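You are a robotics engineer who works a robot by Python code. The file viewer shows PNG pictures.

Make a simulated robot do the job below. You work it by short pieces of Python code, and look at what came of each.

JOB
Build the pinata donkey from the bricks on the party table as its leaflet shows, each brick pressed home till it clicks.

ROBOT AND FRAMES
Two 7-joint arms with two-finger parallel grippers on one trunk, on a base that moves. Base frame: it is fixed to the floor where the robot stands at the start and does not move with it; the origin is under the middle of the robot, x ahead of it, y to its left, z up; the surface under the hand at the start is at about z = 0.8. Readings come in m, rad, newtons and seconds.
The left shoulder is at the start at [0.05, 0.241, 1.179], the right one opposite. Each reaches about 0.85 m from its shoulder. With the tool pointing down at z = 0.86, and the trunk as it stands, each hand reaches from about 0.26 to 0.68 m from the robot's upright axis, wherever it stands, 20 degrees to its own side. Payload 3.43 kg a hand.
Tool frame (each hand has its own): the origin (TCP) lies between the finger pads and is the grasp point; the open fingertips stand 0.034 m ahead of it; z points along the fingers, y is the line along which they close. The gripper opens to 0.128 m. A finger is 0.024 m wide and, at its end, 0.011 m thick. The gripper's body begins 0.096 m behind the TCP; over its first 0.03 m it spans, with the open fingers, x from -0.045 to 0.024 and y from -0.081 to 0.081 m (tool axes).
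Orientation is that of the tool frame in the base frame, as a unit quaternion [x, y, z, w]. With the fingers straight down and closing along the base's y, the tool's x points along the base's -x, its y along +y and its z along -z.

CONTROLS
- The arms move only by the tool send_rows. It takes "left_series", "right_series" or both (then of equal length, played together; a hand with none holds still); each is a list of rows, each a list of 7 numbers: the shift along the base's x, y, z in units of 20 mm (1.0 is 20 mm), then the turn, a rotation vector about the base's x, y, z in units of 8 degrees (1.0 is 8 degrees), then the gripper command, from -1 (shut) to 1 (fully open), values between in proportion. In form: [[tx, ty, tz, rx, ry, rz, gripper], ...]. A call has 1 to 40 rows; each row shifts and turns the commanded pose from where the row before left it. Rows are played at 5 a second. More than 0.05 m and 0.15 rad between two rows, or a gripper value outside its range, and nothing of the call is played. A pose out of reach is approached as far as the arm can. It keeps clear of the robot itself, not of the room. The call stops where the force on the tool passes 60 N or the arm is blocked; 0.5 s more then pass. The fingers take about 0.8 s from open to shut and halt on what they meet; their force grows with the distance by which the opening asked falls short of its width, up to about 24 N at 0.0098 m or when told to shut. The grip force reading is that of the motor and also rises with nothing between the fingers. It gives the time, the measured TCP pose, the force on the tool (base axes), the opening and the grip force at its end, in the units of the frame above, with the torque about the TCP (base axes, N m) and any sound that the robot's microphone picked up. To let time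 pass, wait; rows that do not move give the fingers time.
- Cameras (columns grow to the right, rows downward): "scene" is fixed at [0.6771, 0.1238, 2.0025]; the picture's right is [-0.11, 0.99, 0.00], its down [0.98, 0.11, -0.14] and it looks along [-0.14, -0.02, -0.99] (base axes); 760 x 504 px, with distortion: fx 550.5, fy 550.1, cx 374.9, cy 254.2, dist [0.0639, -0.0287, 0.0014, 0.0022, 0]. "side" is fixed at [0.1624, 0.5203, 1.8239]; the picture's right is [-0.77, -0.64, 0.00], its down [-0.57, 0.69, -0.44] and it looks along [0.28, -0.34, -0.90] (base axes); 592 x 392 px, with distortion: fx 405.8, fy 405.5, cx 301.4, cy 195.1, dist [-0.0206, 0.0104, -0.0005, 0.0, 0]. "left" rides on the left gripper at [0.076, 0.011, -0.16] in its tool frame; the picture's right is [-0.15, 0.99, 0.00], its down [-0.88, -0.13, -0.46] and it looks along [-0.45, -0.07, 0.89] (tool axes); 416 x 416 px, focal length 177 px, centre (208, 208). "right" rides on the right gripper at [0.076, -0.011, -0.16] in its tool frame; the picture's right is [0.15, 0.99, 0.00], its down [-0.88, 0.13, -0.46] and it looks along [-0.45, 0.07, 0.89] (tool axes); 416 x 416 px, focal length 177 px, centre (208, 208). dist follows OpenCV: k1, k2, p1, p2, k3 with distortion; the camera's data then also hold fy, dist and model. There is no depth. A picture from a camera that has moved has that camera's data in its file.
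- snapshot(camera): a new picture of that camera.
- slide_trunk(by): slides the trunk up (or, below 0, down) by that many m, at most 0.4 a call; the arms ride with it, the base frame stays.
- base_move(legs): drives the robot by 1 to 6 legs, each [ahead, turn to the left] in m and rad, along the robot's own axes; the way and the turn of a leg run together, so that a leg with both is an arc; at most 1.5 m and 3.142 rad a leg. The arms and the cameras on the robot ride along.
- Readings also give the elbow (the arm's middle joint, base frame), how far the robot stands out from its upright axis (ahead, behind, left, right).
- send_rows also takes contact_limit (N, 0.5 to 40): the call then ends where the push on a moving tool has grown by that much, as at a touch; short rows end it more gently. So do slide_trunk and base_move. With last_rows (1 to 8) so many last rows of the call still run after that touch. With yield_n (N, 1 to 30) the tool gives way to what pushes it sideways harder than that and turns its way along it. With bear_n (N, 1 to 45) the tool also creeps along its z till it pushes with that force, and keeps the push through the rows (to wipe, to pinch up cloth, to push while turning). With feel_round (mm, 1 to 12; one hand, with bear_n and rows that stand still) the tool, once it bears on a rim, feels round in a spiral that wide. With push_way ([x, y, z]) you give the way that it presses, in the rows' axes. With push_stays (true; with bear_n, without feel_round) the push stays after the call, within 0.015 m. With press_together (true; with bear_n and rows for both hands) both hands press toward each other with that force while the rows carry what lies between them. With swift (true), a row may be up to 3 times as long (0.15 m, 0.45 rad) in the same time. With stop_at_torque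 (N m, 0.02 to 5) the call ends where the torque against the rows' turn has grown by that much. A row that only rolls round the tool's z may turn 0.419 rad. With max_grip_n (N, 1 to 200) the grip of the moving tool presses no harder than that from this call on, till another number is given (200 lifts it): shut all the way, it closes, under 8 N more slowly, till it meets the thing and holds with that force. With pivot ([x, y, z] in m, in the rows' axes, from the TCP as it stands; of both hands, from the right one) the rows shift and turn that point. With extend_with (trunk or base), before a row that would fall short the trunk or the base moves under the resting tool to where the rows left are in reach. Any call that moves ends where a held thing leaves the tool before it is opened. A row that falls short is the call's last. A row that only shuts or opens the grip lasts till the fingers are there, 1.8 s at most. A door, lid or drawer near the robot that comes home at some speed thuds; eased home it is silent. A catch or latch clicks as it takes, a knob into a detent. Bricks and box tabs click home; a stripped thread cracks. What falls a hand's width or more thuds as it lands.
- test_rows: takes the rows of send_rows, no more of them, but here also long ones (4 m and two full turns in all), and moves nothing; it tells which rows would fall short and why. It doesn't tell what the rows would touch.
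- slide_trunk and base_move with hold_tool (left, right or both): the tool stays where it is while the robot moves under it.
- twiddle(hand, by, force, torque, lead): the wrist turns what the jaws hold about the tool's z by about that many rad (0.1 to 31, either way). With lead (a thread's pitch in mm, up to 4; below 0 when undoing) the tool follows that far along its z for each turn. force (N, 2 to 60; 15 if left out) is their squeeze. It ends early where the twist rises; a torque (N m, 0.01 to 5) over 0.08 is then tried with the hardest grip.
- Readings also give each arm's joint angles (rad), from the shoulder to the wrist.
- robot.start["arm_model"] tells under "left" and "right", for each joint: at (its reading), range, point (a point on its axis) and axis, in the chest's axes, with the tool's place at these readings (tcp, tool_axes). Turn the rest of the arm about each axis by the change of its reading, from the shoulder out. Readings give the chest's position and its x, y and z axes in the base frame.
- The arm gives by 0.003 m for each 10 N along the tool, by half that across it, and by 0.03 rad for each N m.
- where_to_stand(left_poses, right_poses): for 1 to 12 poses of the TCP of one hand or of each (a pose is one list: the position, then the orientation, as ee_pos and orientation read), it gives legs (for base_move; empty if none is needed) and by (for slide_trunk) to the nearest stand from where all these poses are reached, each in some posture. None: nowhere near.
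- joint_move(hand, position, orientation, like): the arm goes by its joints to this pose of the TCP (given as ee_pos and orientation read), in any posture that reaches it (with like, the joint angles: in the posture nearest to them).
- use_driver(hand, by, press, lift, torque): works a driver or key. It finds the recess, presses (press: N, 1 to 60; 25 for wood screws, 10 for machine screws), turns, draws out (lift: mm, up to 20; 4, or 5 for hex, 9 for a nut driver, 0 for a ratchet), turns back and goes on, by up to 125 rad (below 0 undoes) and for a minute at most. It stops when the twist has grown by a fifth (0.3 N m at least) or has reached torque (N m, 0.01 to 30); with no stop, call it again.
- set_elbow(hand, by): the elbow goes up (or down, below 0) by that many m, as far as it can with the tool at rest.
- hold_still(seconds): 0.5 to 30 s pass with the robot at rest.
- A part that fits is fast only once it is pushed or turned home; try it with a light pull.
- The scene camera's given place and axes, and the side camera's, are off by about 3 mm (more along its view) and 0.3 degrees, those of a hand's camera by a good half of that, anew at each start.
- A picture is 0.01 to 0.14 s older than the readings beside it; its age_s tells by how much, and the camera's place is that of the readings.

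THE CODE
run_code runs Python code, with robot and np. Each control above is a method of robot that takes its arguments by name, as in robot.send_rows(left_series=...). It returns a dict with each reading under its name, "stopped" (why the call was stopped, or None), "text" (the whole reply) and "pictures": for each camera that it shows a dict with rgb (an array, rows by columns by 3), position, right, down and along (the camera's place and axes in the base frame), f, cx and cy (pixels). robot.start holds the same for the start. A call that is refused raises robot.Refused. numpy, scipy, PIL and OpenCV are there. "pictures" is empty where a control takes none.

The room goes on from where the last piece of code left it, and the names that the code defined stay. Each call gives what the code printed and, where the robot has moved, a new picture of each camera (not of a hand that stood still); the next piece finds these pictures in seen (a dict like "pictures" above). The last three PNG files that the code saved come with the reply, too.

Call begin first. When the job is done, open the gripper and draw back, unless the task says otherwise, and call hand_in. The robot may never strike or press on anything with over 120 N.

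Request:
begin()

```text
The code runs in /workdir/runs/start0.
clock: 0.0
left_ee_pos: [0.3119, 0.3583, 1.1276]
left_orientation: [-0.001, 1.0, -0.002, -0.001]
left_force: [-0.1, -0.6, -0.2]
left_wrist_torque: [-0.01, 0.0, -0.01]
left_width: 0.128
left_finger_force: 0.0
left_joint angles: [0.108, 2.093, 0.264, 2.086, 2.208, -1.613, 0.571]
left_elbow: [0.0505, 0.5073, 1.3404]
right_ee_pos: [0.3724, 0.0134, 1.1181]
right_orientation: [0.0, 1.0, 0.0, 0.0]
right_force: [-0.7, 0.6, 0.2]
right_wrist_torque: [0.01, 0.01, -0.04]
right_width: 0.128
right_finger_force: 0.1
right_joint angles: [1.817, 0.157, -1.278, 1.634, -1.295, 1.876, -1.585]
right_elbow: [0.3467, -0.2723, 1.2601]
trunk travel left (down, up): [-0.35, 0.051]
robot x, y, heading: [0.0018, -0.0, 0.004]
stands out: [0.422, 0.28, 0.582, 0.329]
chest position: [0.0005, -0.0, 1.1784]
chest axes: [[1.0, 0.0, 0.0], [0.0, 1.0, 0.0], [0.0, 0.0, 1.0]]
at 0 s; pictures: scene, right, left, side
```

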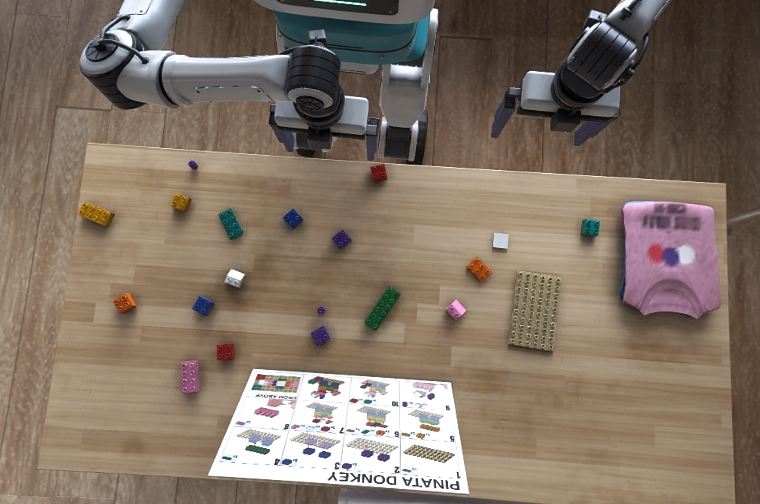

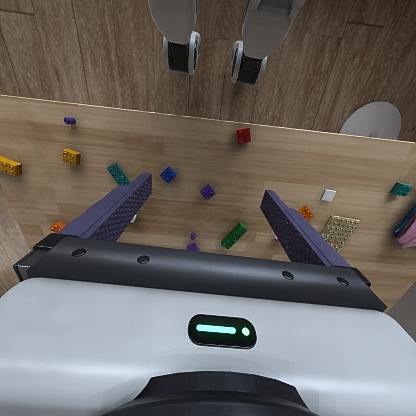

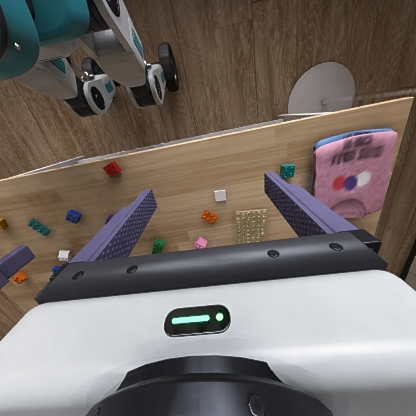

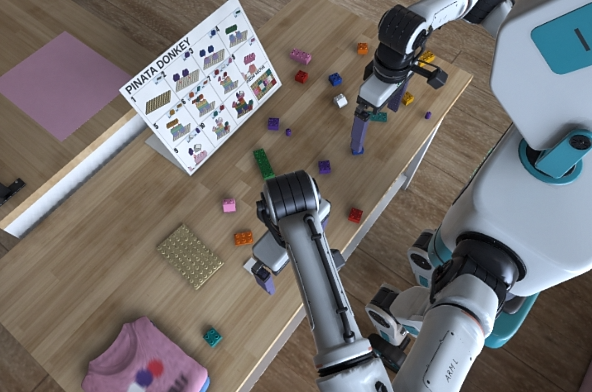

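```python
import numpy as np, cv2, time
from PIL import Image
print(robot.start.keys())
for k,v in robot.start['pictures'].items():
    print(k,{a:(b if a!='rgb' else b.shape) for a,b in v.items()})
print(robot.start['arm_model'])
def save(img,name,scale=1,crop=None):
    if crop is not None:
        x0,y0,x1,y1=crop; img=img[y0:y1,x0:x1]
    img=cv2.resize(np.ascontiguousarray(img),None,fx=scale,fy=scale,interpolation=cv2.INTER_CUBIC)
    Image.fromarray(img).save(name)
P=robot.start['pictures']
save(P['scene']['rgb'][::-1,::-1],'a.png',5,(280,0,560,145))
save(P['scene']['rgb'],'b.png',2.5,(30,130,740,420))
save(P['side']['rgb'],'c.png',5,(110,0,300,190))
```

```text
dict_keys(['stopped', 'text', 'clock', 'left_ee_pos', 'left_orientation', 'left_force', 'left_wrist_torque', 'left_width', 'left_finger_force', 'left_joint angles', 'left_elbow', 'right_ee_pos', 'right_orientation', 'right_force', 'right_wrist_torque', 'right_width', 'right_finger_force', 'right_joint angles', 'right_elbow', 'trunk travel left (down, up)', 'robot x, y, heading', 'stands out', 'chest position', 'chest axes', 'pictures', 'arm_model'])
scene {'position': array([0.6771, 0.1238, 2.0025]), 'right': array([-0.1109,  0.9938,  0.    ]), 'down': array([ 0.9839,  0.1098, -0.1411]), 'along': array([-0.1403, -0.0157, -0.99  ]), 'f': 550.5, 'cx': 374.9, 'cy': 254.2, 'fy': 550.1, 'dist': array([ 0.0639, -0.0287,  0.0014,  0.0022,  0.    ]), 'model': 'radial', 'age_s': 0.092, 'rgb': (504, 760, 3)}
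right {'position': array([0.2963, 0.0019, 1.2783]), 'right': array([-1.468e-01,  9.891e-01,  6.000e-04]), 'down': array([0.8806, 0.1303, 0.4556]), 'along': array([ 0.4506,  0.0674, -0.8902]), 'f': 177.0, 'cx': 208.0, 'cy': 208.0, 'age_s': 0.044, 'rgb': (416, 416, 3)}
left {'position': array([0.2372, 0.3698, 1.2871]), 'right': array([ 1.464e-01,  9.893e-01, -4.000e-04]), 'down': array([ 0.8799, -0.13  ,  0.4572]), 'along': array([ 0.4522, -0.0673, -0.8894]), 'f': 177.0, 'cx': 208.0, 'cy': 208.0, 'age_s': 0.026, 'rgb': (416, 416, 3)}
side {'position': array([0.1624, 0.5203, 1.8239]), 'right': array([-0.7716, -0.6361,  0.    ]), 'down': array([-0.572 ,  0.6937, -0.4377]), 'along': array([ 0.2784, -0.3377, -0.8991]), 'f': 405.8, 'cx': 301.4, 'cy': 195.1, 'fy': 405.5, 'dist': array([-0.0206,  0.0104, -0.0005,  0.    ,  0.    ]), 'model': 'radial', 'age_s': 0.063, 'rgb': (392, 592, 3)}
{'left': {'at': [0.10891, 2.093, 0.26267, 2.08549, 2.20732, -1.61216, 0.57142], 'range': [[-1.15192, 2.96706], [-0.40143, 2.56563], [-2.56563, 2.56563], [0.03491, 2.51327], [-2.86234, 2.86234], [-2.00713, 2.00713], [-3.00197, 3.00197]], 'point': [[0.05, 0.1767, 0.0], [0.05, 0.2411, 0.0], [0.045, 0.3218, 0.0461], [0.0519, 0.5073, 0.1603], [0.1409, 0.4693, 0.1762], [0.3125, 0.3592, 0.1848], [0.3125, 0.3592, 0.1298]], 'axis': [[0.0, -1.0, 0.0], [0.9941, 0.0, 0.1087], [0.0542, -0.8668, -0.4958], [0.3491, 0.4816, -0.8038], [-0.841, 0.5394, -0.0421], [-0.5399, -0.8417, 0.0006], [-0.0004, 0.0009, 1.0]], 'slides': [False, False, False, False, False, False, False], 'tcp': [0.3126, 0.359, -0.0512], 'tool_axes': [[-1.0, -0.001, -0.0004], [-0.001, 1.0, -0.0009], [0.0004, -0.0009, -1.0]]}, 'right': {'at': [1.81602, 0.15778, -1.2781, 1.63433, -1.29538, 1.87553, -1.58563], 'range': [[-1.15192, 2.96706], [-0.40143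, 2.56563], [-2.56563, 2.56563], [0.03491, 2.51327], [-2.86234, 2.86234], [-2.00713, 2.00713], [-3.00197, 3.00197]], 'point': [[0.05, -0.1768, 0.0], [0.05, -0.2412, 0.0], [0.1391, -0.2558, 0.0223], [0.3485, -0.271, 0.0807], [0.3692, -0.1814, 0.1147], [0.3722, 0.0132, 0.176], [0.3722, 0.0132, 0.121]], 'axis': [[0.0, -1.0, 0.0], [0.2428, 0.0, -0.9701], [0.958, -0.1572, 0.2398], [-0.2765, -0.2849, 0.9178], [0.015, 0.9536, 0.3006], [-0.9999, 0.0157, 0.0], [0.0, 0.0005, -1.0]], 'slides': [False, False, False, False, False, False, False], 'tcp': [0.3722, 0.0133, -0.06], 'tool_axes': [[-1.0, 0.0009, 0.0], [0.0009, 1.0, 0.0005], [0.0, 0.0005, -1.0]]}}
at 0 s; pictures: a.png, b.png, c.png
```

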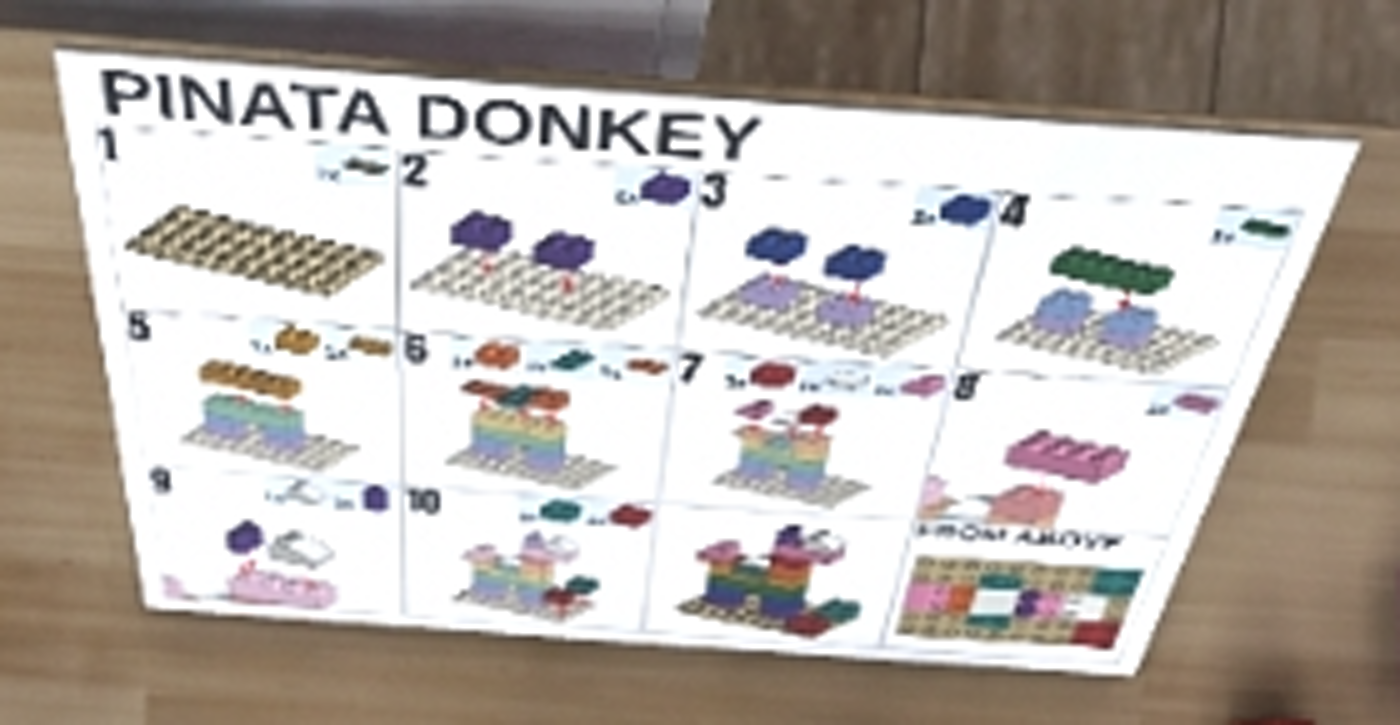

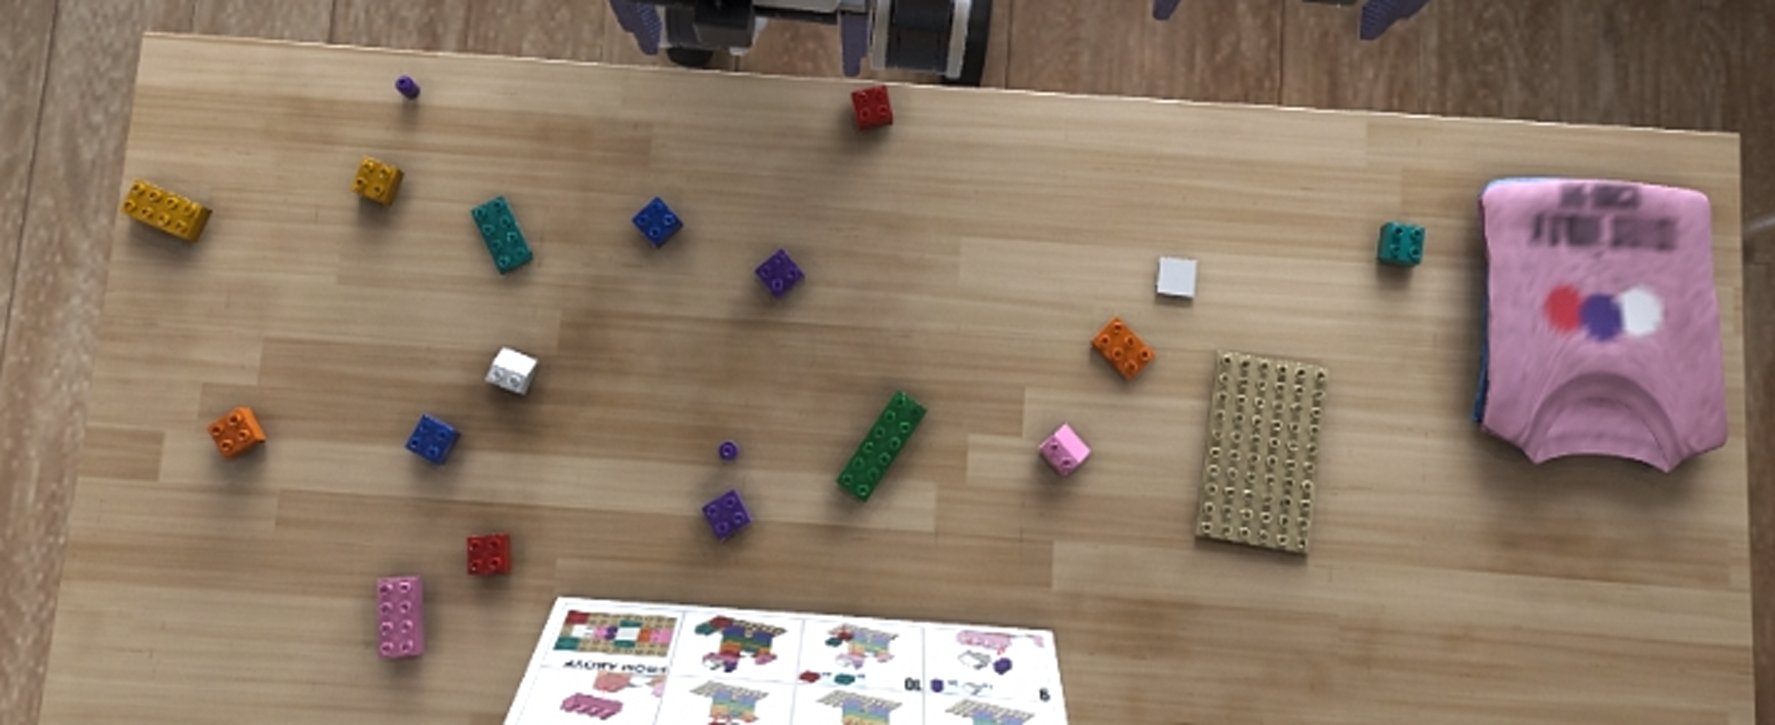

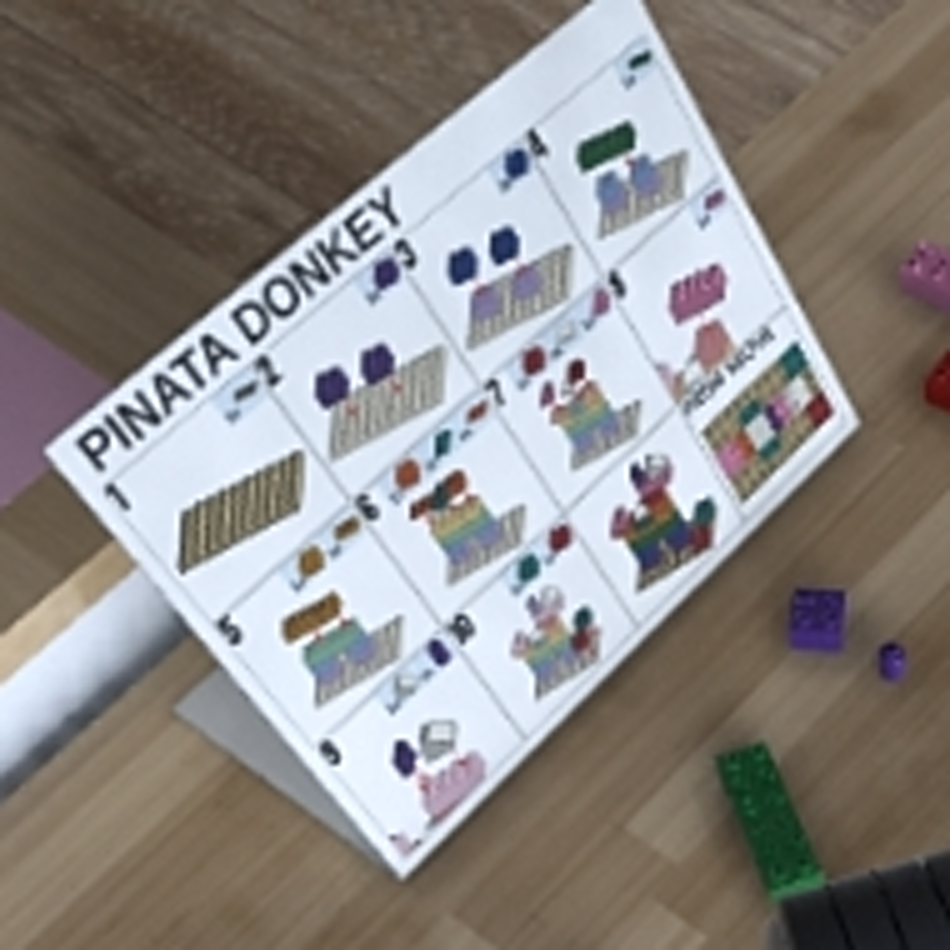

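```python
from scipy.spatial.transform import Rotation as R
from scipy.optimize import least_squares
np.set_printoptions(precision=4,suppress=True,linewidth=160)
def camK(c):
    return np.array([[c['f'],0,c['cx']],[0,c.get('fy',c['f']),c['cy']],[0,0,1.]])
def camR(c):
    M=np.array([c['right'],c['down'],c['along']],float)
    u,s,vt=np.linalg.svd(M); return u@vt
def proj(c,X):
    X=np.asarray(X,float); sh=X.shape[:-1]
    Y=(X.reshape(-1,3)-np.array(c['position']))@camR(c).T
    x=Y[:,0]/Y[:,2]; y=Y[:,1]/Y[:,2]
    if 'dist' in c:
        k1,k2,p1,p2,k3=c['dist']; r2=x*x+y*y; rad=1+k1*r2+k2*r2*r2+k3*r2**3
        x,y=x*rad+2*p1*x*y+p2*(r2+2*x*x), y*rad+p1*(r2+2*y*y)+2*p2*x*y
    return np.stack([c['f']*x+c['cx'],c.get('fy',c['f'])*y+c['cy']],-1).reshape(sh+(2,))
def ray(c,uv):
    uv=np.asarray(uv,float).reshape(-1,1,2)
    n=cv2.undistortPoints(uv,camK(c),np.array(c.get('dist',np.zeros(5)),float)).reshape(-1,2)
    d=np.c_[n,np.ones(len(n))]@camR(c)
    return d/np.linalg.norm(d,axis=1,keepdims=True)
def onz(c,uv,z):
    d=ray(c,uv); p=np.array(c['position']); t=(z-p[2])/d[:,2]
    r=p+d*t[:,None]; return r[0] if np.ndim(uv)==1 else r
def tri(*pairs):
    A=np.zeros((3,3));b=np.zeros(3)
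    for c,uv in pairs:
        d=ray(c,uv)[0];M=np.eye(3)-np.outer(d,d);A+=M;b+=M@np.array(c['position'])
    X=np.linalg.solve(A,b)
    return X,[np.round(proj(c,X)-np.array(uv),1) for c,uv in pairs]
sc=P['scene'];sd=P['side']
def a2s(x,y): # a.png -> scene px
    return (759-(280+(x+.5)/5-.5),503-((y+.5)/5-.5))
def c2s(x,y): return (110+(x+.5)/5-.5,(y+.5)/5-.5)
TL=tri((sc,a2s(54,49)),(sd,c2s(44,452)));print(TL)
BL=tri((sc,a2s(146,606)),(sd,c2s(402,880)));print(BL)
BR=tri((sc,a2s(1135,676)),(sd,c2s(861,425)));print(BR)
print(onz(sc,a2s(1360,142),TL[0][2]))
def b2s(x,y): return (30+(x+.5)/2.5-.5,130+(y+.5)/2.5-.5)
B0={'red_a':(872,105),'ear_a':(405,84),'yel22':(375,179),'yel24':(164,208),'teal24':(501,234),'blue_a':(656,220),'pur_a':(779,272),'wslope':(511,370),'or22':(235,432),'blue_b':(431,438),'ear_b':(728,450),'pur_b':(726,514),'green':(881,445),'red_b':(488,554),'pink24':(398,617),'pslope':(1064,449),'or23':(1122,348),'tile':(1176,276),'teal22':(1403,243),'plate':(1263,450)}
for k,v in B0.items(): print(k,onz(sc,b2s(*v),0.815))
for v in [(1218,350),(1329,366),(1306,553),(1196,537),(143,32),(1739,132)]: print(onz(sc,b2s(*v),0.805))
```

```text
(array([0.9108, 0.2992, 1.0679]), [array([-0.3, -0.3]), array([-0.3,  0. ])])
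(array([0.7616, 0.2931, 0.808 ]), [array([0.1, 0.1]), array([ 0.1, -0. ])])
(array([ 0.7789, -0.1272,  0.8056]), [array([-0.2, -0.2]), array([-0.2,  0. ])])
[ 0.9294 -0.1184  1.0679]
red_a [0.3236 0.0923 0.815 ]
ear_a [ 0.3512 -0.3217  0.815 ]
yel22 [ 0.4395 -0.3343  0.815 ]
yel24 [ 0.4857 -0.5104  0.815 ]
teal24 [ 0.4759 -0.2179  0.815 ]
blue_a [ 0.4484 -0.0849  0.815 ]
pur_a [0.4825 0.0281 0.815 ]
wslope [ 0.5934 -0.1916  0.815 ]
or22 [ 0.6713 -0.4158  0.815 ]
blue_b [ 0.6587 -0.2506  0.815 ]
ear_b [0.6413 0.0031 0.815 ]
pur_b [0.6953 0.0083 0.815 ]
green [0.6225 0.1332 0.815 ]
red_b [ 0.7501 -0.1874  0.815 ]
pink24 [ 0.8092 -0.2539  0.815 ]
pslope [0.6083 0.2893 0.815 ]
or23 [0.5159 0.3313 0.815 ]
tile [0.4477 0.3724 0.815 ]
teal22 [0.3971 0.564  0.815 ]
plate [0.5898 0.4572 0.815 ]
[0.507  0.4157 0.805 ]
[0.5102 0.5112 0.805 ]
[0.6718 0.5014 0.805 ]
[0.6693 0.4086 0.805 ]
[ 0.3279 -0.5624  0.805 ]
[0.2644 0.8477 0.805 ]
at 0 s; pictures: none, as the robot has not moved
```

```python
S=dict(robot.start)
GR={'left':1.0,'right':1.0}
def upd(r):
    for k,v in r.items():
        if k not in('pictures',): S[k]=v
    return r
def pose(h): return np.array(S[h+'_ee_pos'],float),R.from_quat(S[h+'_orientation'])
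RD=R.from_quat([0,1,0,0])
def Rdown(yaw_deg): return R.from_euler('z',yaw_deg,degrees=True)*RD
def w2g(w): return float(np.clip(w/0.128*2-1,-1,1))
def mkrows(p0,R0,p1,R1,g,step=0.03,rstep=0.12,n=None):
    dp=np.asarray(p1,float)-p0; rv=(R1*R0.inv()).as_rotvec()
    if n is None: n=max(1,int(np.ceil(max(np.linalg.norm(dp)/step,np.linalg.norm(rv)/rstep))))
    return [[float(x) for x in list(dp/n/0.02)+list(rv/n/np.radians(8))+[g]] for _ in range(n)]
def brief(h,r=None):
    p,Q=pose(h)
    print(h,'t=%.1f'%S['clock'],'p',p,'rv',np.degrees((Q*RD.inv()).as_rotvec()).round(2),'F',S[h+'_force'],'T',S[h+'_wrist_torque'],'w',S[h+'_width'],'gf',S[h+'_finger_force'],'stop',S.get('stopped'))
def send(h,rows,**kw):
    r=upd(robot.send_rows(**{h+'_series':rows},**kw)); GR[h]=rows[-1][6]; return r
def goto(h,p1,R1=None,g=None,step=0.03,rstep=0.12,quiet=False,**kw):
    p0,R0=pose(h)
    if R1 is None:R1=R0
    if g is None:g=GR[h]
    rows=mkrows(p0,R0,p1,R1,g,step,rstep)
    for i in range(0,len(rows),40):
        r=send(h,rows[i:i+40],**kw)
        if r['stopped']: break
    if not quiet or r['stopped']: brief(h)
    return r
def test(h,p1,R1):
    p0,R0=pose(h); r=robot.test_rows(**{h+'_series':mkrows(p0,R0,p1,R1,GR[h])}); print(r['text']); return r
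def snap(c):
    r=robot.snapshot(camera=c); return r['pictures'][c]
LO=TL[0]; Lu=BR[0]-BL[0]; Lu[2]=0; Lu/=np.linalg.norm(Lu); Lv=BL[0]-TL[0]; Lv-=Lu*(Lv@Lu); Lv/=np.linalg.norm(Lv); Ln=np.cross(Lu,Lv)
print(Lu,Lv,Ln)
def Lpt(u,v,d=0): return LO+Lu*u+Lv*v-Ln*d
Rl=R.from_matrix(np.array([Lv,-Lu,Ln]).T); print(np.linalg.det(Rl.as_matrix()),Rl.as_matrix())
test('left',Lpt(0.15,0.06,0.08),Rl)
print(robot.where_to_stand(left_poses=[list(Lpt(u,v,0.06))+list(Rl.as_quat()) for u in (0.05,0.36) for v in (0.02,0.2)])['text'])
```

```text
[ 0.0411 -0.9992  0.    ] [-0.4978 -0.0205 -0.867 ] [ 0.8663  0.0357 -0.4982]
1.0000000000000004 [[-0.4978 -0.0411  0.8663]
 [-0.0205  0.9992  0.0357]
 [-0.867   0.     -0.4982]]
left hand would fall short: row 15, 16, 17, 18, 19 (row 15: joint 1, 2 at its end (1 is at the shoulder); short by 0.026 m and 0.052 rad; another posture of the arm reaches the last pose; with extend_with the robot looks for a place from which the rows are in reach)
legs: [[0.0, -1.047]]
by: 0.0
at 0 s; pictures: scene, side
```

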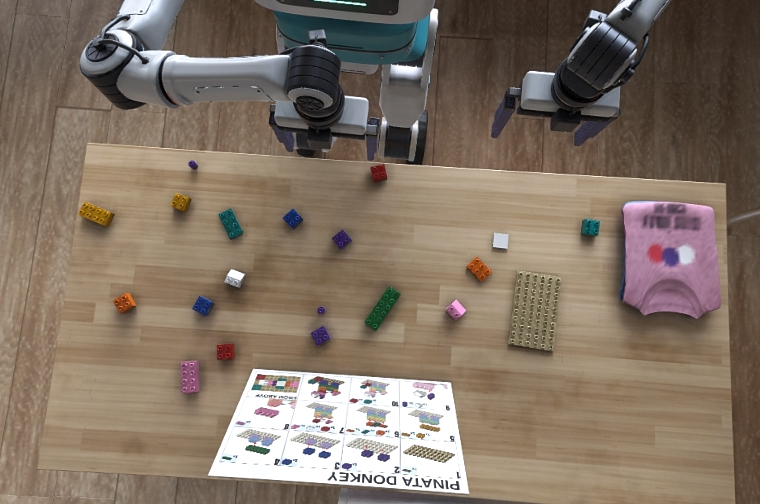

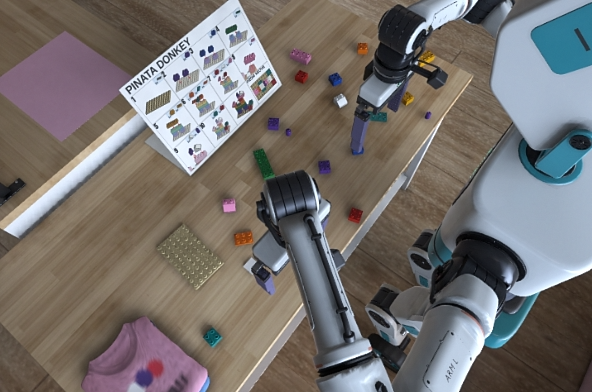

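```python
AM=robot.start['arm_model']
def fk(h,q,allp=False):
    m=AM[h]; Rm=np.eye(3); t=np.zeros(3); pts=[]
    for i in range(7):
        a=np.array(m['axis'][i]);a/=np.linalg.norm(a); p=np.array(m['point'][i])
        pts.append(Rm@p+t)
        Ri=cv2.Rodrigues(a*(q[i]-m['at'][i]))[0]
        t=t+Rm@(p-Ri@p); Rm=Rm@Ri
    T=np.array(m['tool_axes']).T
    pos=Rm@np.array(m['tcp'])+t; 
    if allp: return pos,Rm@T,np.array(pts)
    return pos,Rm@T
def chest(): return np.array(S['chest position']),np.array(S['chest axes']).T
def ik(h,p,Q,q0=None,ch=None,margin=0.05,w=0.002):
    c,A=chest() if ch is None else ch
    pc=A.T@(np.array(p)-c); Rc=A.T@Q.as_matrix()
    rg=np.array(AM[h]['range']); lo=rg[:,0]+margin;hi=rg[:,1]-margin
    if q0 is None:q0=np.array(S[h+'_joint angles'])
    q0=np.clip(q0,lo+1e-3,hi-1e-3)
    def f(q):
        a,b=fk(h,q); return np.r_[a-pc,0.2*cv2.Rodrigues(b@Rc.T)[0].ravel(),w*(q-q0)]
    s=least_squares(f,q0,bounds=(lo,hi),max_nfev=60)
    return s.x,np.linalg.norm(s.fun[:6])
def iks(h,p,Q,n=20,ch=None,seed=0):
    rng=np.random.default_rng(seed); rg=np.array(AM[h]['range']); out=[]
    c,A=chest() if ch is None else ch
    for i in range(n):
        q,e=ik(h,p,Q,rng.uniform(rg[:,0],rg[:,1])*0.7,ch,w=0.0005)
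        if e<0.002:
            mg=np.min(np.minimum(q-rg[:,0],rg[:,1]-q)); out.append((mg,q,A@fk(h,q,True)[2][3]+c))
    out.sort(key=lambda x:-x[0]); return out
t=time.time()
for h in('left','right'):
    print(fk(h,S[h+'_joint angles'])[0]+chest()[0])
    for o in iks(h,Lpt(0.15 if h=='left' else 0.3,0.06,0.08),Rl,12): print(round(o[0],2),o[1].round(2),o[2])
print(time.time()-t)
test('right',Lpt(0.3,0.06,0.08),Rl)
```

```text
[0.3128 0.3587 1.1272]
0.61 [ 1.7   0.21 -1.92  0.85  0.96 -0.7   1.14] [0.3559 0.2874 1.2122]
0.54 [ 1.74  0.19 -2.02  0.85 -2.12  0.66 -1.96] [0.3552 0.2831 1.2227]
0.52 [ 1.27  0.11 -0.79  0.85  0.25 -0.97  0.64] [0.3502 0.2622 1.0991]
0.51 [ 1.26  0.11 -0.76  0.85  0.24 -0.97  0.62] [0.3498 0.2601 1.097 ]
0.51 [ 1.26  0.1  -0.76  0.85  0.23 -0.97  0.62] [0.3497 0.2595 1.0965]
0.45 [ 1.55  0.23 -1.55  0.85 -2.41  0.81 -2.14] [0.3567 0.2938 1.1737]
0.35 [ 1.49  0.23 -1.39  0.85 -2.51  0.86 -2.22] [0.3562 0.2921 1.1564]
0.05 [ 1.3   0.15 -0.9   0.85 -2.81  0.95 -2.45] [0.3519 0.2708 1.1087]
0.05 [ 1.16 -0.35  0.36  0.85 -0.53 -0.9   0.03] [0.3276 0.1409 1.0797]
0.05 [ 1.16 -0.35  0.36  0.85 -0.53 -0.9   0.03] [0.3276 0.1409 1.0797]
[0.3725 0.0134 1.1187]
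0.09 [ 1.56 -0.31 -1.52  0.13 -2.23  0.64 -2.42] [ 0.3391 -0.1262  1.1755]
0.09 [ 1.56 -0.32 -1.5   0.13 -2.25  0.64 -2.42] [ 0.339  -0.1261  1.1755]
0.08 [ 1.57 -0.32 -1.78  0.13  1.16 -0.63  0.73] [ 0.3389 -0.1257  1.1755]
0.08 [ 1.6  -0.33 -2.12  0.13 -1.64  0.6  -2.4 ] [ 0.3389 -0.1257  1.1755]
0.06 [ 1.51 -0.34 -0.75  0.13  0.18 -0.67  0.65] [ 0.3389 -0.1258  1.1755]
0.06 [ 1.5  -0.34 -0.64  0.13  0.08 -0.67  0.63] [ 0.339  -0.1261  1.175 ]
0.06 [ 1.5  -0.35 -0.57  0.14  0.01 -0.67  0.63] [ 0.339  -0.1261  1.1749]
0.05 [ 1.52 -0.33 -0.92  0.13 -2.81  0.67 -2.48] [ 0.339  -0.126   1.1754]
0.05 [ 1.49 -0.35 -0.44  0.15 -0.11 -0.67  0.61] [ 0.3392 -0.1266  1.1735]
0.05 [ 1.49 -0.35 -0.44  0.14 -0.11 -0.67  0.61] [ 0.3392 -0.1265  1.1737]
3.1571028232574463
every row is in reach
at 0 s; pictures: scene, side
```

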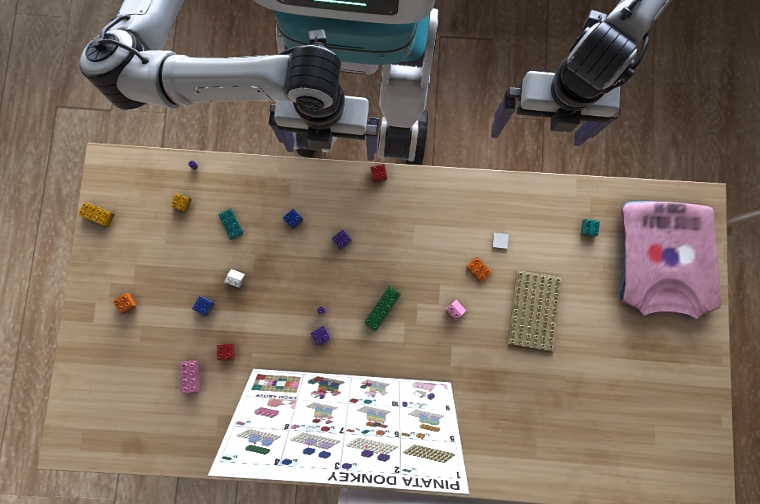

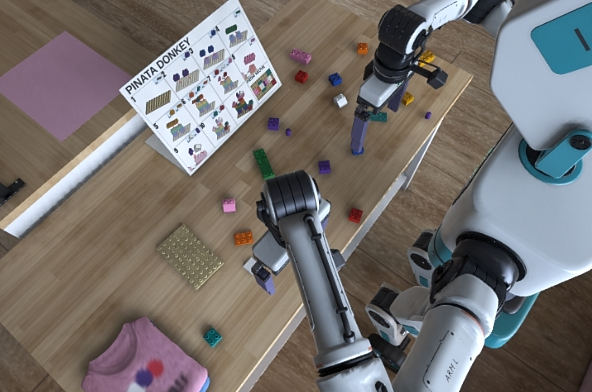

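```python
def rect(c,u0=0,v0=0,u1=0.42,v1=0.30,ppm=3000,interp=cv2.INTER_CUBIC):
    us=np.arange(u0,u1,1/ppm);vs=np.arange(v0,v1,1/ppm)
    U,V=np.meshgrid(us,vs); X=LO+U[...,None]*Lu+V[...,None]*Lv
    uv=proj(c,X).astype(np.float32)
    return cv2.remap(c['rgb'],uv[...,0],uv[...,1],interp)
r=goto('right',Lpt(0.3,0.1,0.09),Rl)
print(r['text'])
c=snap('right'); LV=[c]
Image.fromarray(rect(c)).save('a.png')
```

```text
right t=3.6 p [ 0.7948 -0.0065  1.0283] rv [  1.32 -59.99   2.04] F [0.8, -0.1, 0.5] T [0.02, 0.0, -0.01] w 0.128 gf 0.0 stop None
clock: 3.6
left_ee_pos: [0.3117, 0.3582, 1.1278]
left_orientation: [-0.001, 1.0, -0.001, -0.001]
left_force: [-0.1, -0.1, 0.2]
left_wrist_torque: [0.02, -0.01, -0.01]
left_width: 0.128
left_finger_force: 0.0
left_joint angles: [0.108, 2.093, 0.262, 2.087, 2.204, -1.611, 0.572]
left_elbow: [0.0538, 0.5077, 1.3389]
right_ee_pos: [0.7948, -0.0065, 1.0283]
right_orientation: [-0.017, 0.866, 0.011, 0.5]
right_force: [0.8, -0.1, 0.5]
right_wrist_torque: [0.02, 0.0, -0.01]
right_width: 0.128
right_finger_force: 0.0
right_joint angles: [1.585, -0.063, -1.789, 0.693, -2.33, 0.764, -1.965]
right_elbow: [0.3586, -0.2007, 1.1773]
right joints allow a turn about the tool's z of: [5.236, -1.222]
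trunk travel left (down, up): [-0.35, 0.051]
robot x, y, heading: [0.0018, -0.0, 0.004]
stands out: [0.834, 0.28, 0.582, 0.295]
chest position: [-0.0014, -0.002, 1.1796]
chest axes: [[1.0, 0.0, 0.0002], [0.0, 1.0, 0.0002], [-0.0002, -0.0002, 1.0]]
at 4 s; pictures: scene, right, side, a.png
```

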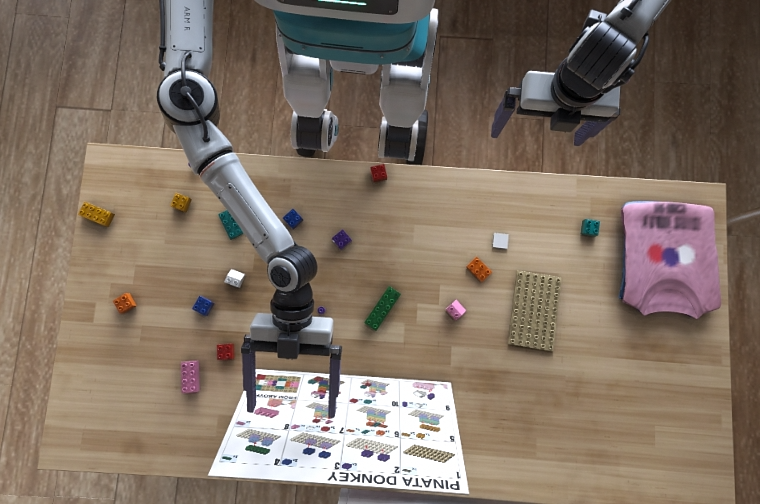

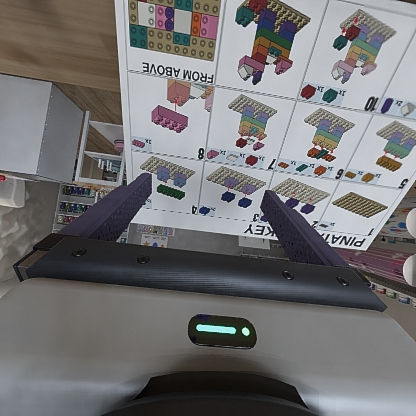

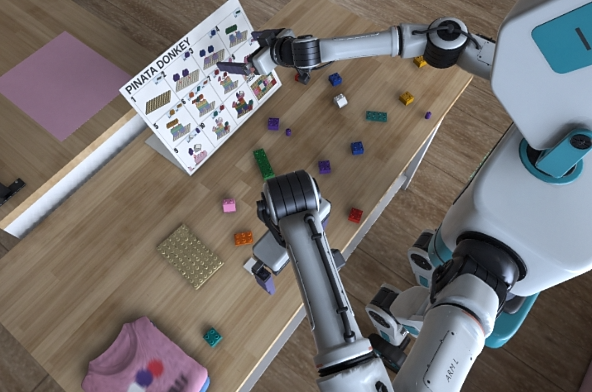

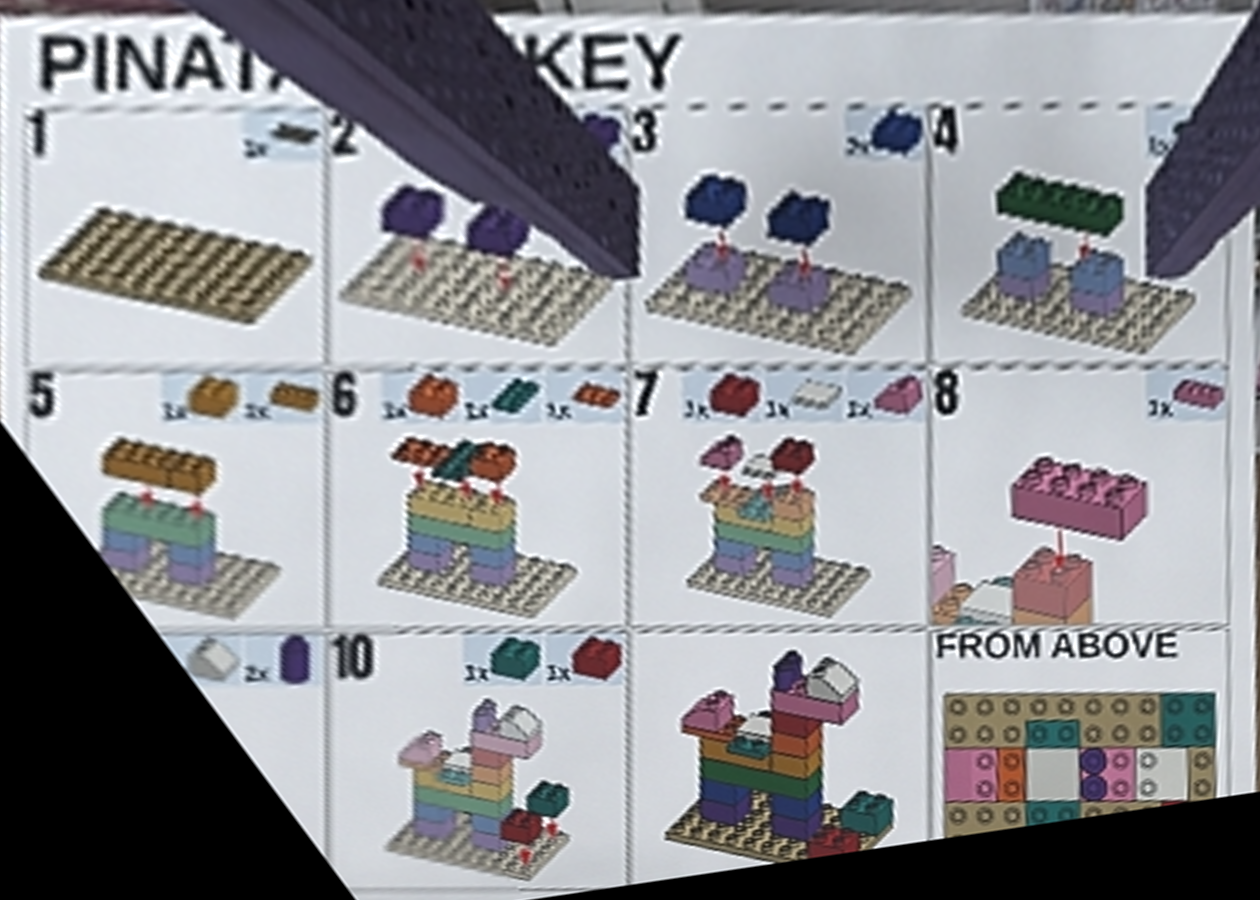

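```python
def Rla(a): return R.from_rotvec(Lu*np.radians(a))*Rl
print(Rla(20).as_matrix())
r=test('right',Lpt(0.31,0.15,0.06),Rla(20))
if 'every row' in r['text']:
    goto('right',Lpt(0.31,0.15,0.06),Rla(20))
    c=snap('right'); LV.append(c); print(c['position'])
    Image.fromarray(rect(c,0.1,0.11,0.42,0.31,5000)).save('a.png')
```

```text
[[-0.1715 -0.0411  0.9843]
 [-0.0071  0.9992  0.0405]
 [-0.9852  0.     -0.1716]]
every row is in reach
right t=4.7 p [ 0.7973 -0.0153  0.967 ] rv [  1.62 -80.49   2.49] F [-0.9, -0.9, -0.3] T [0.01, -0.02, -0.04] w 0.128 gf 0.1 stop None
[ 0.6293 -0.0338  0.9185]
at 5 s; pictures: scene, right, side, a.png
```

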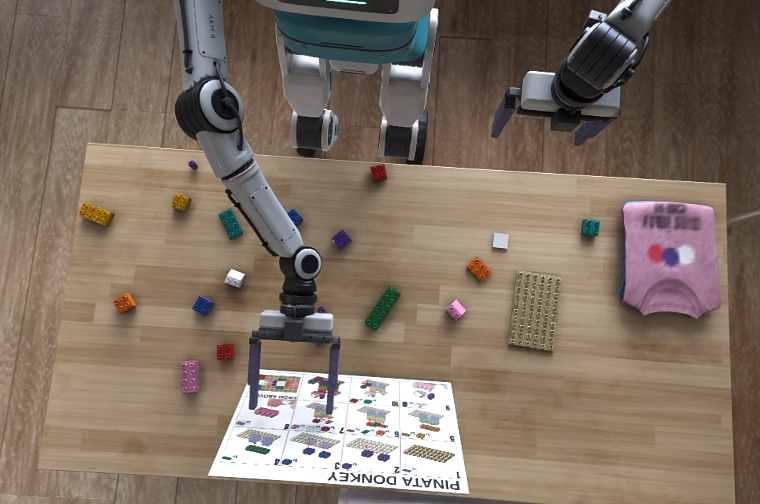

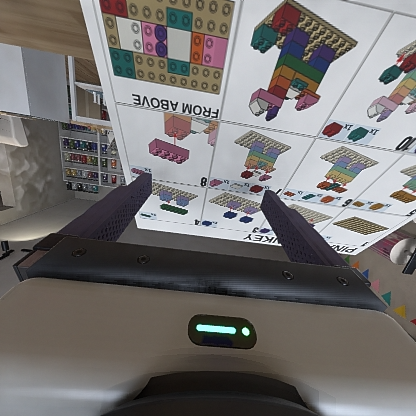

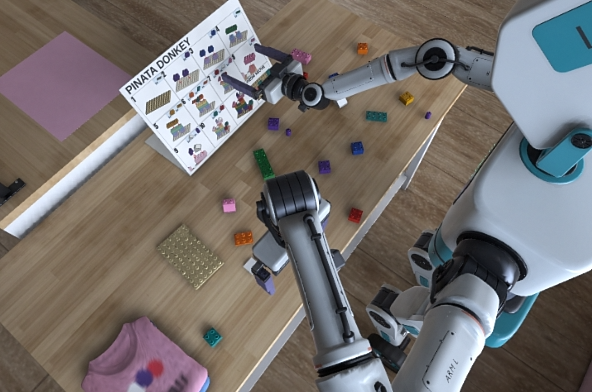

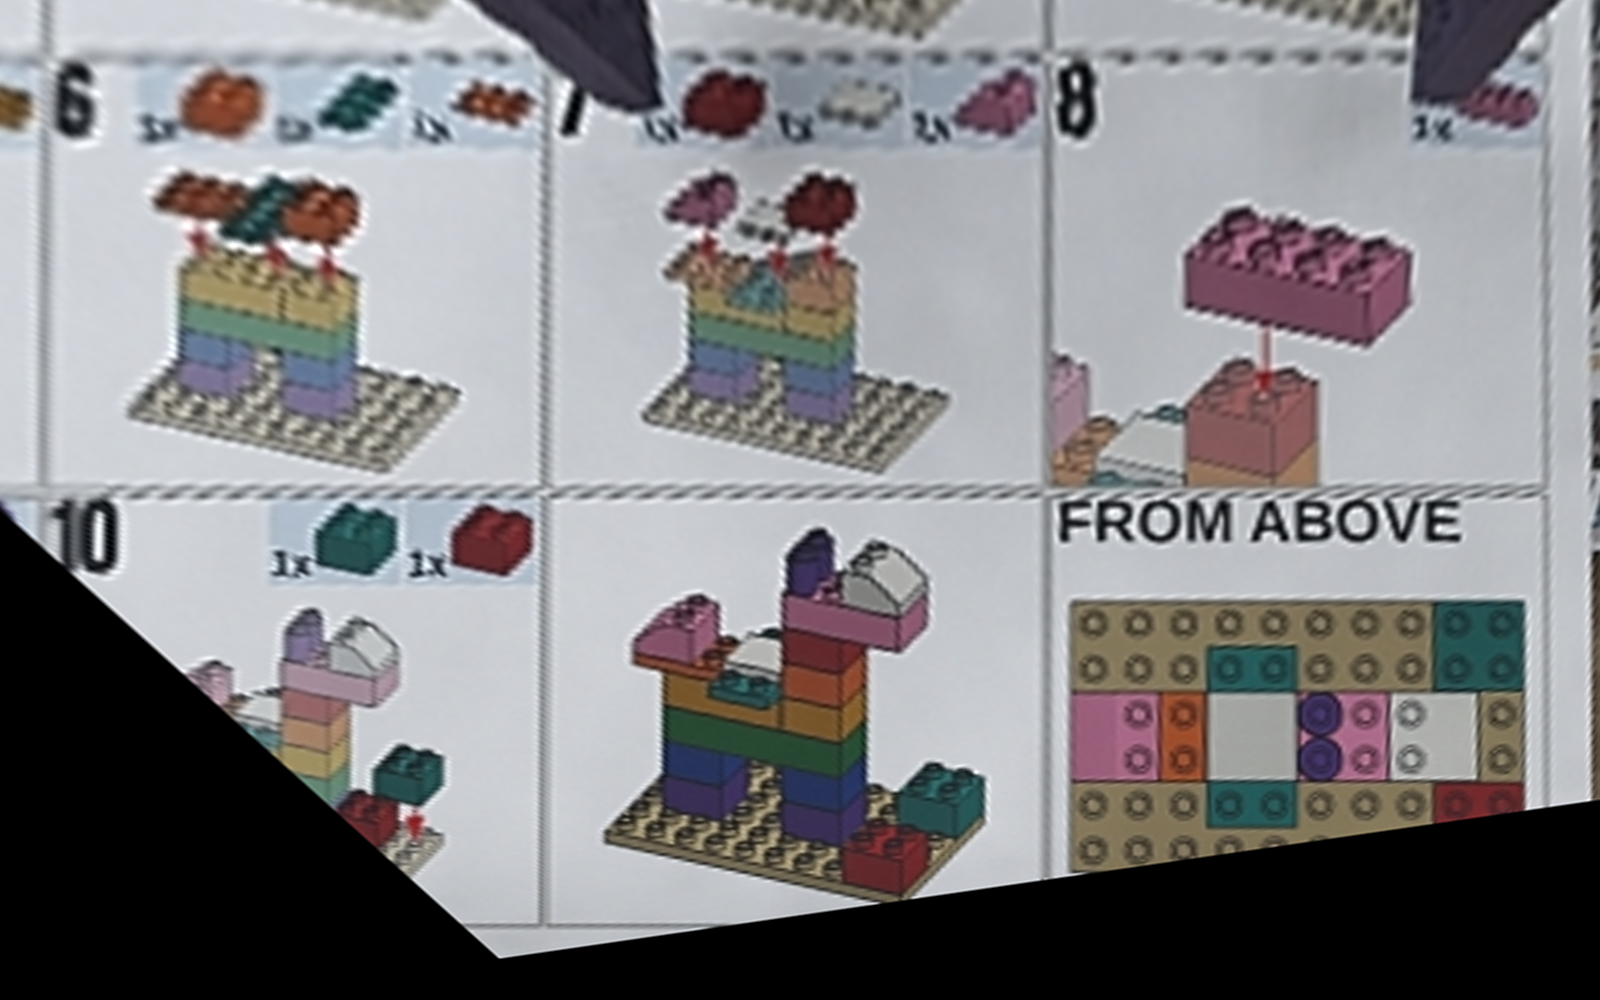

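```python
Image.fromarray(rect(LV[-1],0.2,0.2,0.42,0.31,7000)).save('final.png')
for (u,v,d,a) in [(0.2,0.15,0.075,10),(0.15,0.15,0.09,10),(0.12,0.15,0.11,10)]:
    r=test('right',Lpt(u,v,d),Rla(a))
pr=P['right'];pl=P['left']
print('knee R',tri((sc,(315,133)),(pr,(181,52)),(pl,(96,93))))
print('knee L',tri((sc,(398,138)),(pr,(249,62)),(pl,(152,82))))
save(P['left']['rgb'],'a.png',4,(0,0,260,200))
save(P['side']['rgb'],'b.png',4,(320,100,592,392))
save(seen['scene']['rgb'],'c.png',5,(240,0,470,190))
```

```text
right hand would fall short: row 3, 4 (row 3: the arm would meet the robot's body; short by 0.009 m and 0.017 rad; no clear posture reaches the last pose from here; it does with the base 0.1 m ahead and 0.0 to the left; with extend_with the robot looks for a place from which the rows are in reach)
right hand would fall short: row 3, 4, 5, 6 (row 3: the arm would meet the robot's body; short by 0.004 m and 0.0 rad; no clear posture reaches the last pose from here; it does with the base 0.1 m ahead and 0.0 to the left; with extend_with the robot looks for a place from which the rows are in reach)
right hand would fall short: row 4, 5, 6, 7 (row 4: the arm would meet the robot's body; short by 0.026 m and 0.017 rad; no clear posture reaches the last pose from here; with extend_with the robot looks for a place from which the rows are in reach)
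knee R (array([ 0.0594, -0.1464,  0.2809]), [array([-1.5,  0.1]), array([ 1.2, -0.6]), array([0.2, 0.5])])
knee L (array([0.0628, 0.1381, 0.3261]), [array([3. , 0.5]), array([-1.3, -0.4]), array([-0.9,  0.1])])
at 5 s; pictures: scene, side, a.png, b.png, c.png
```

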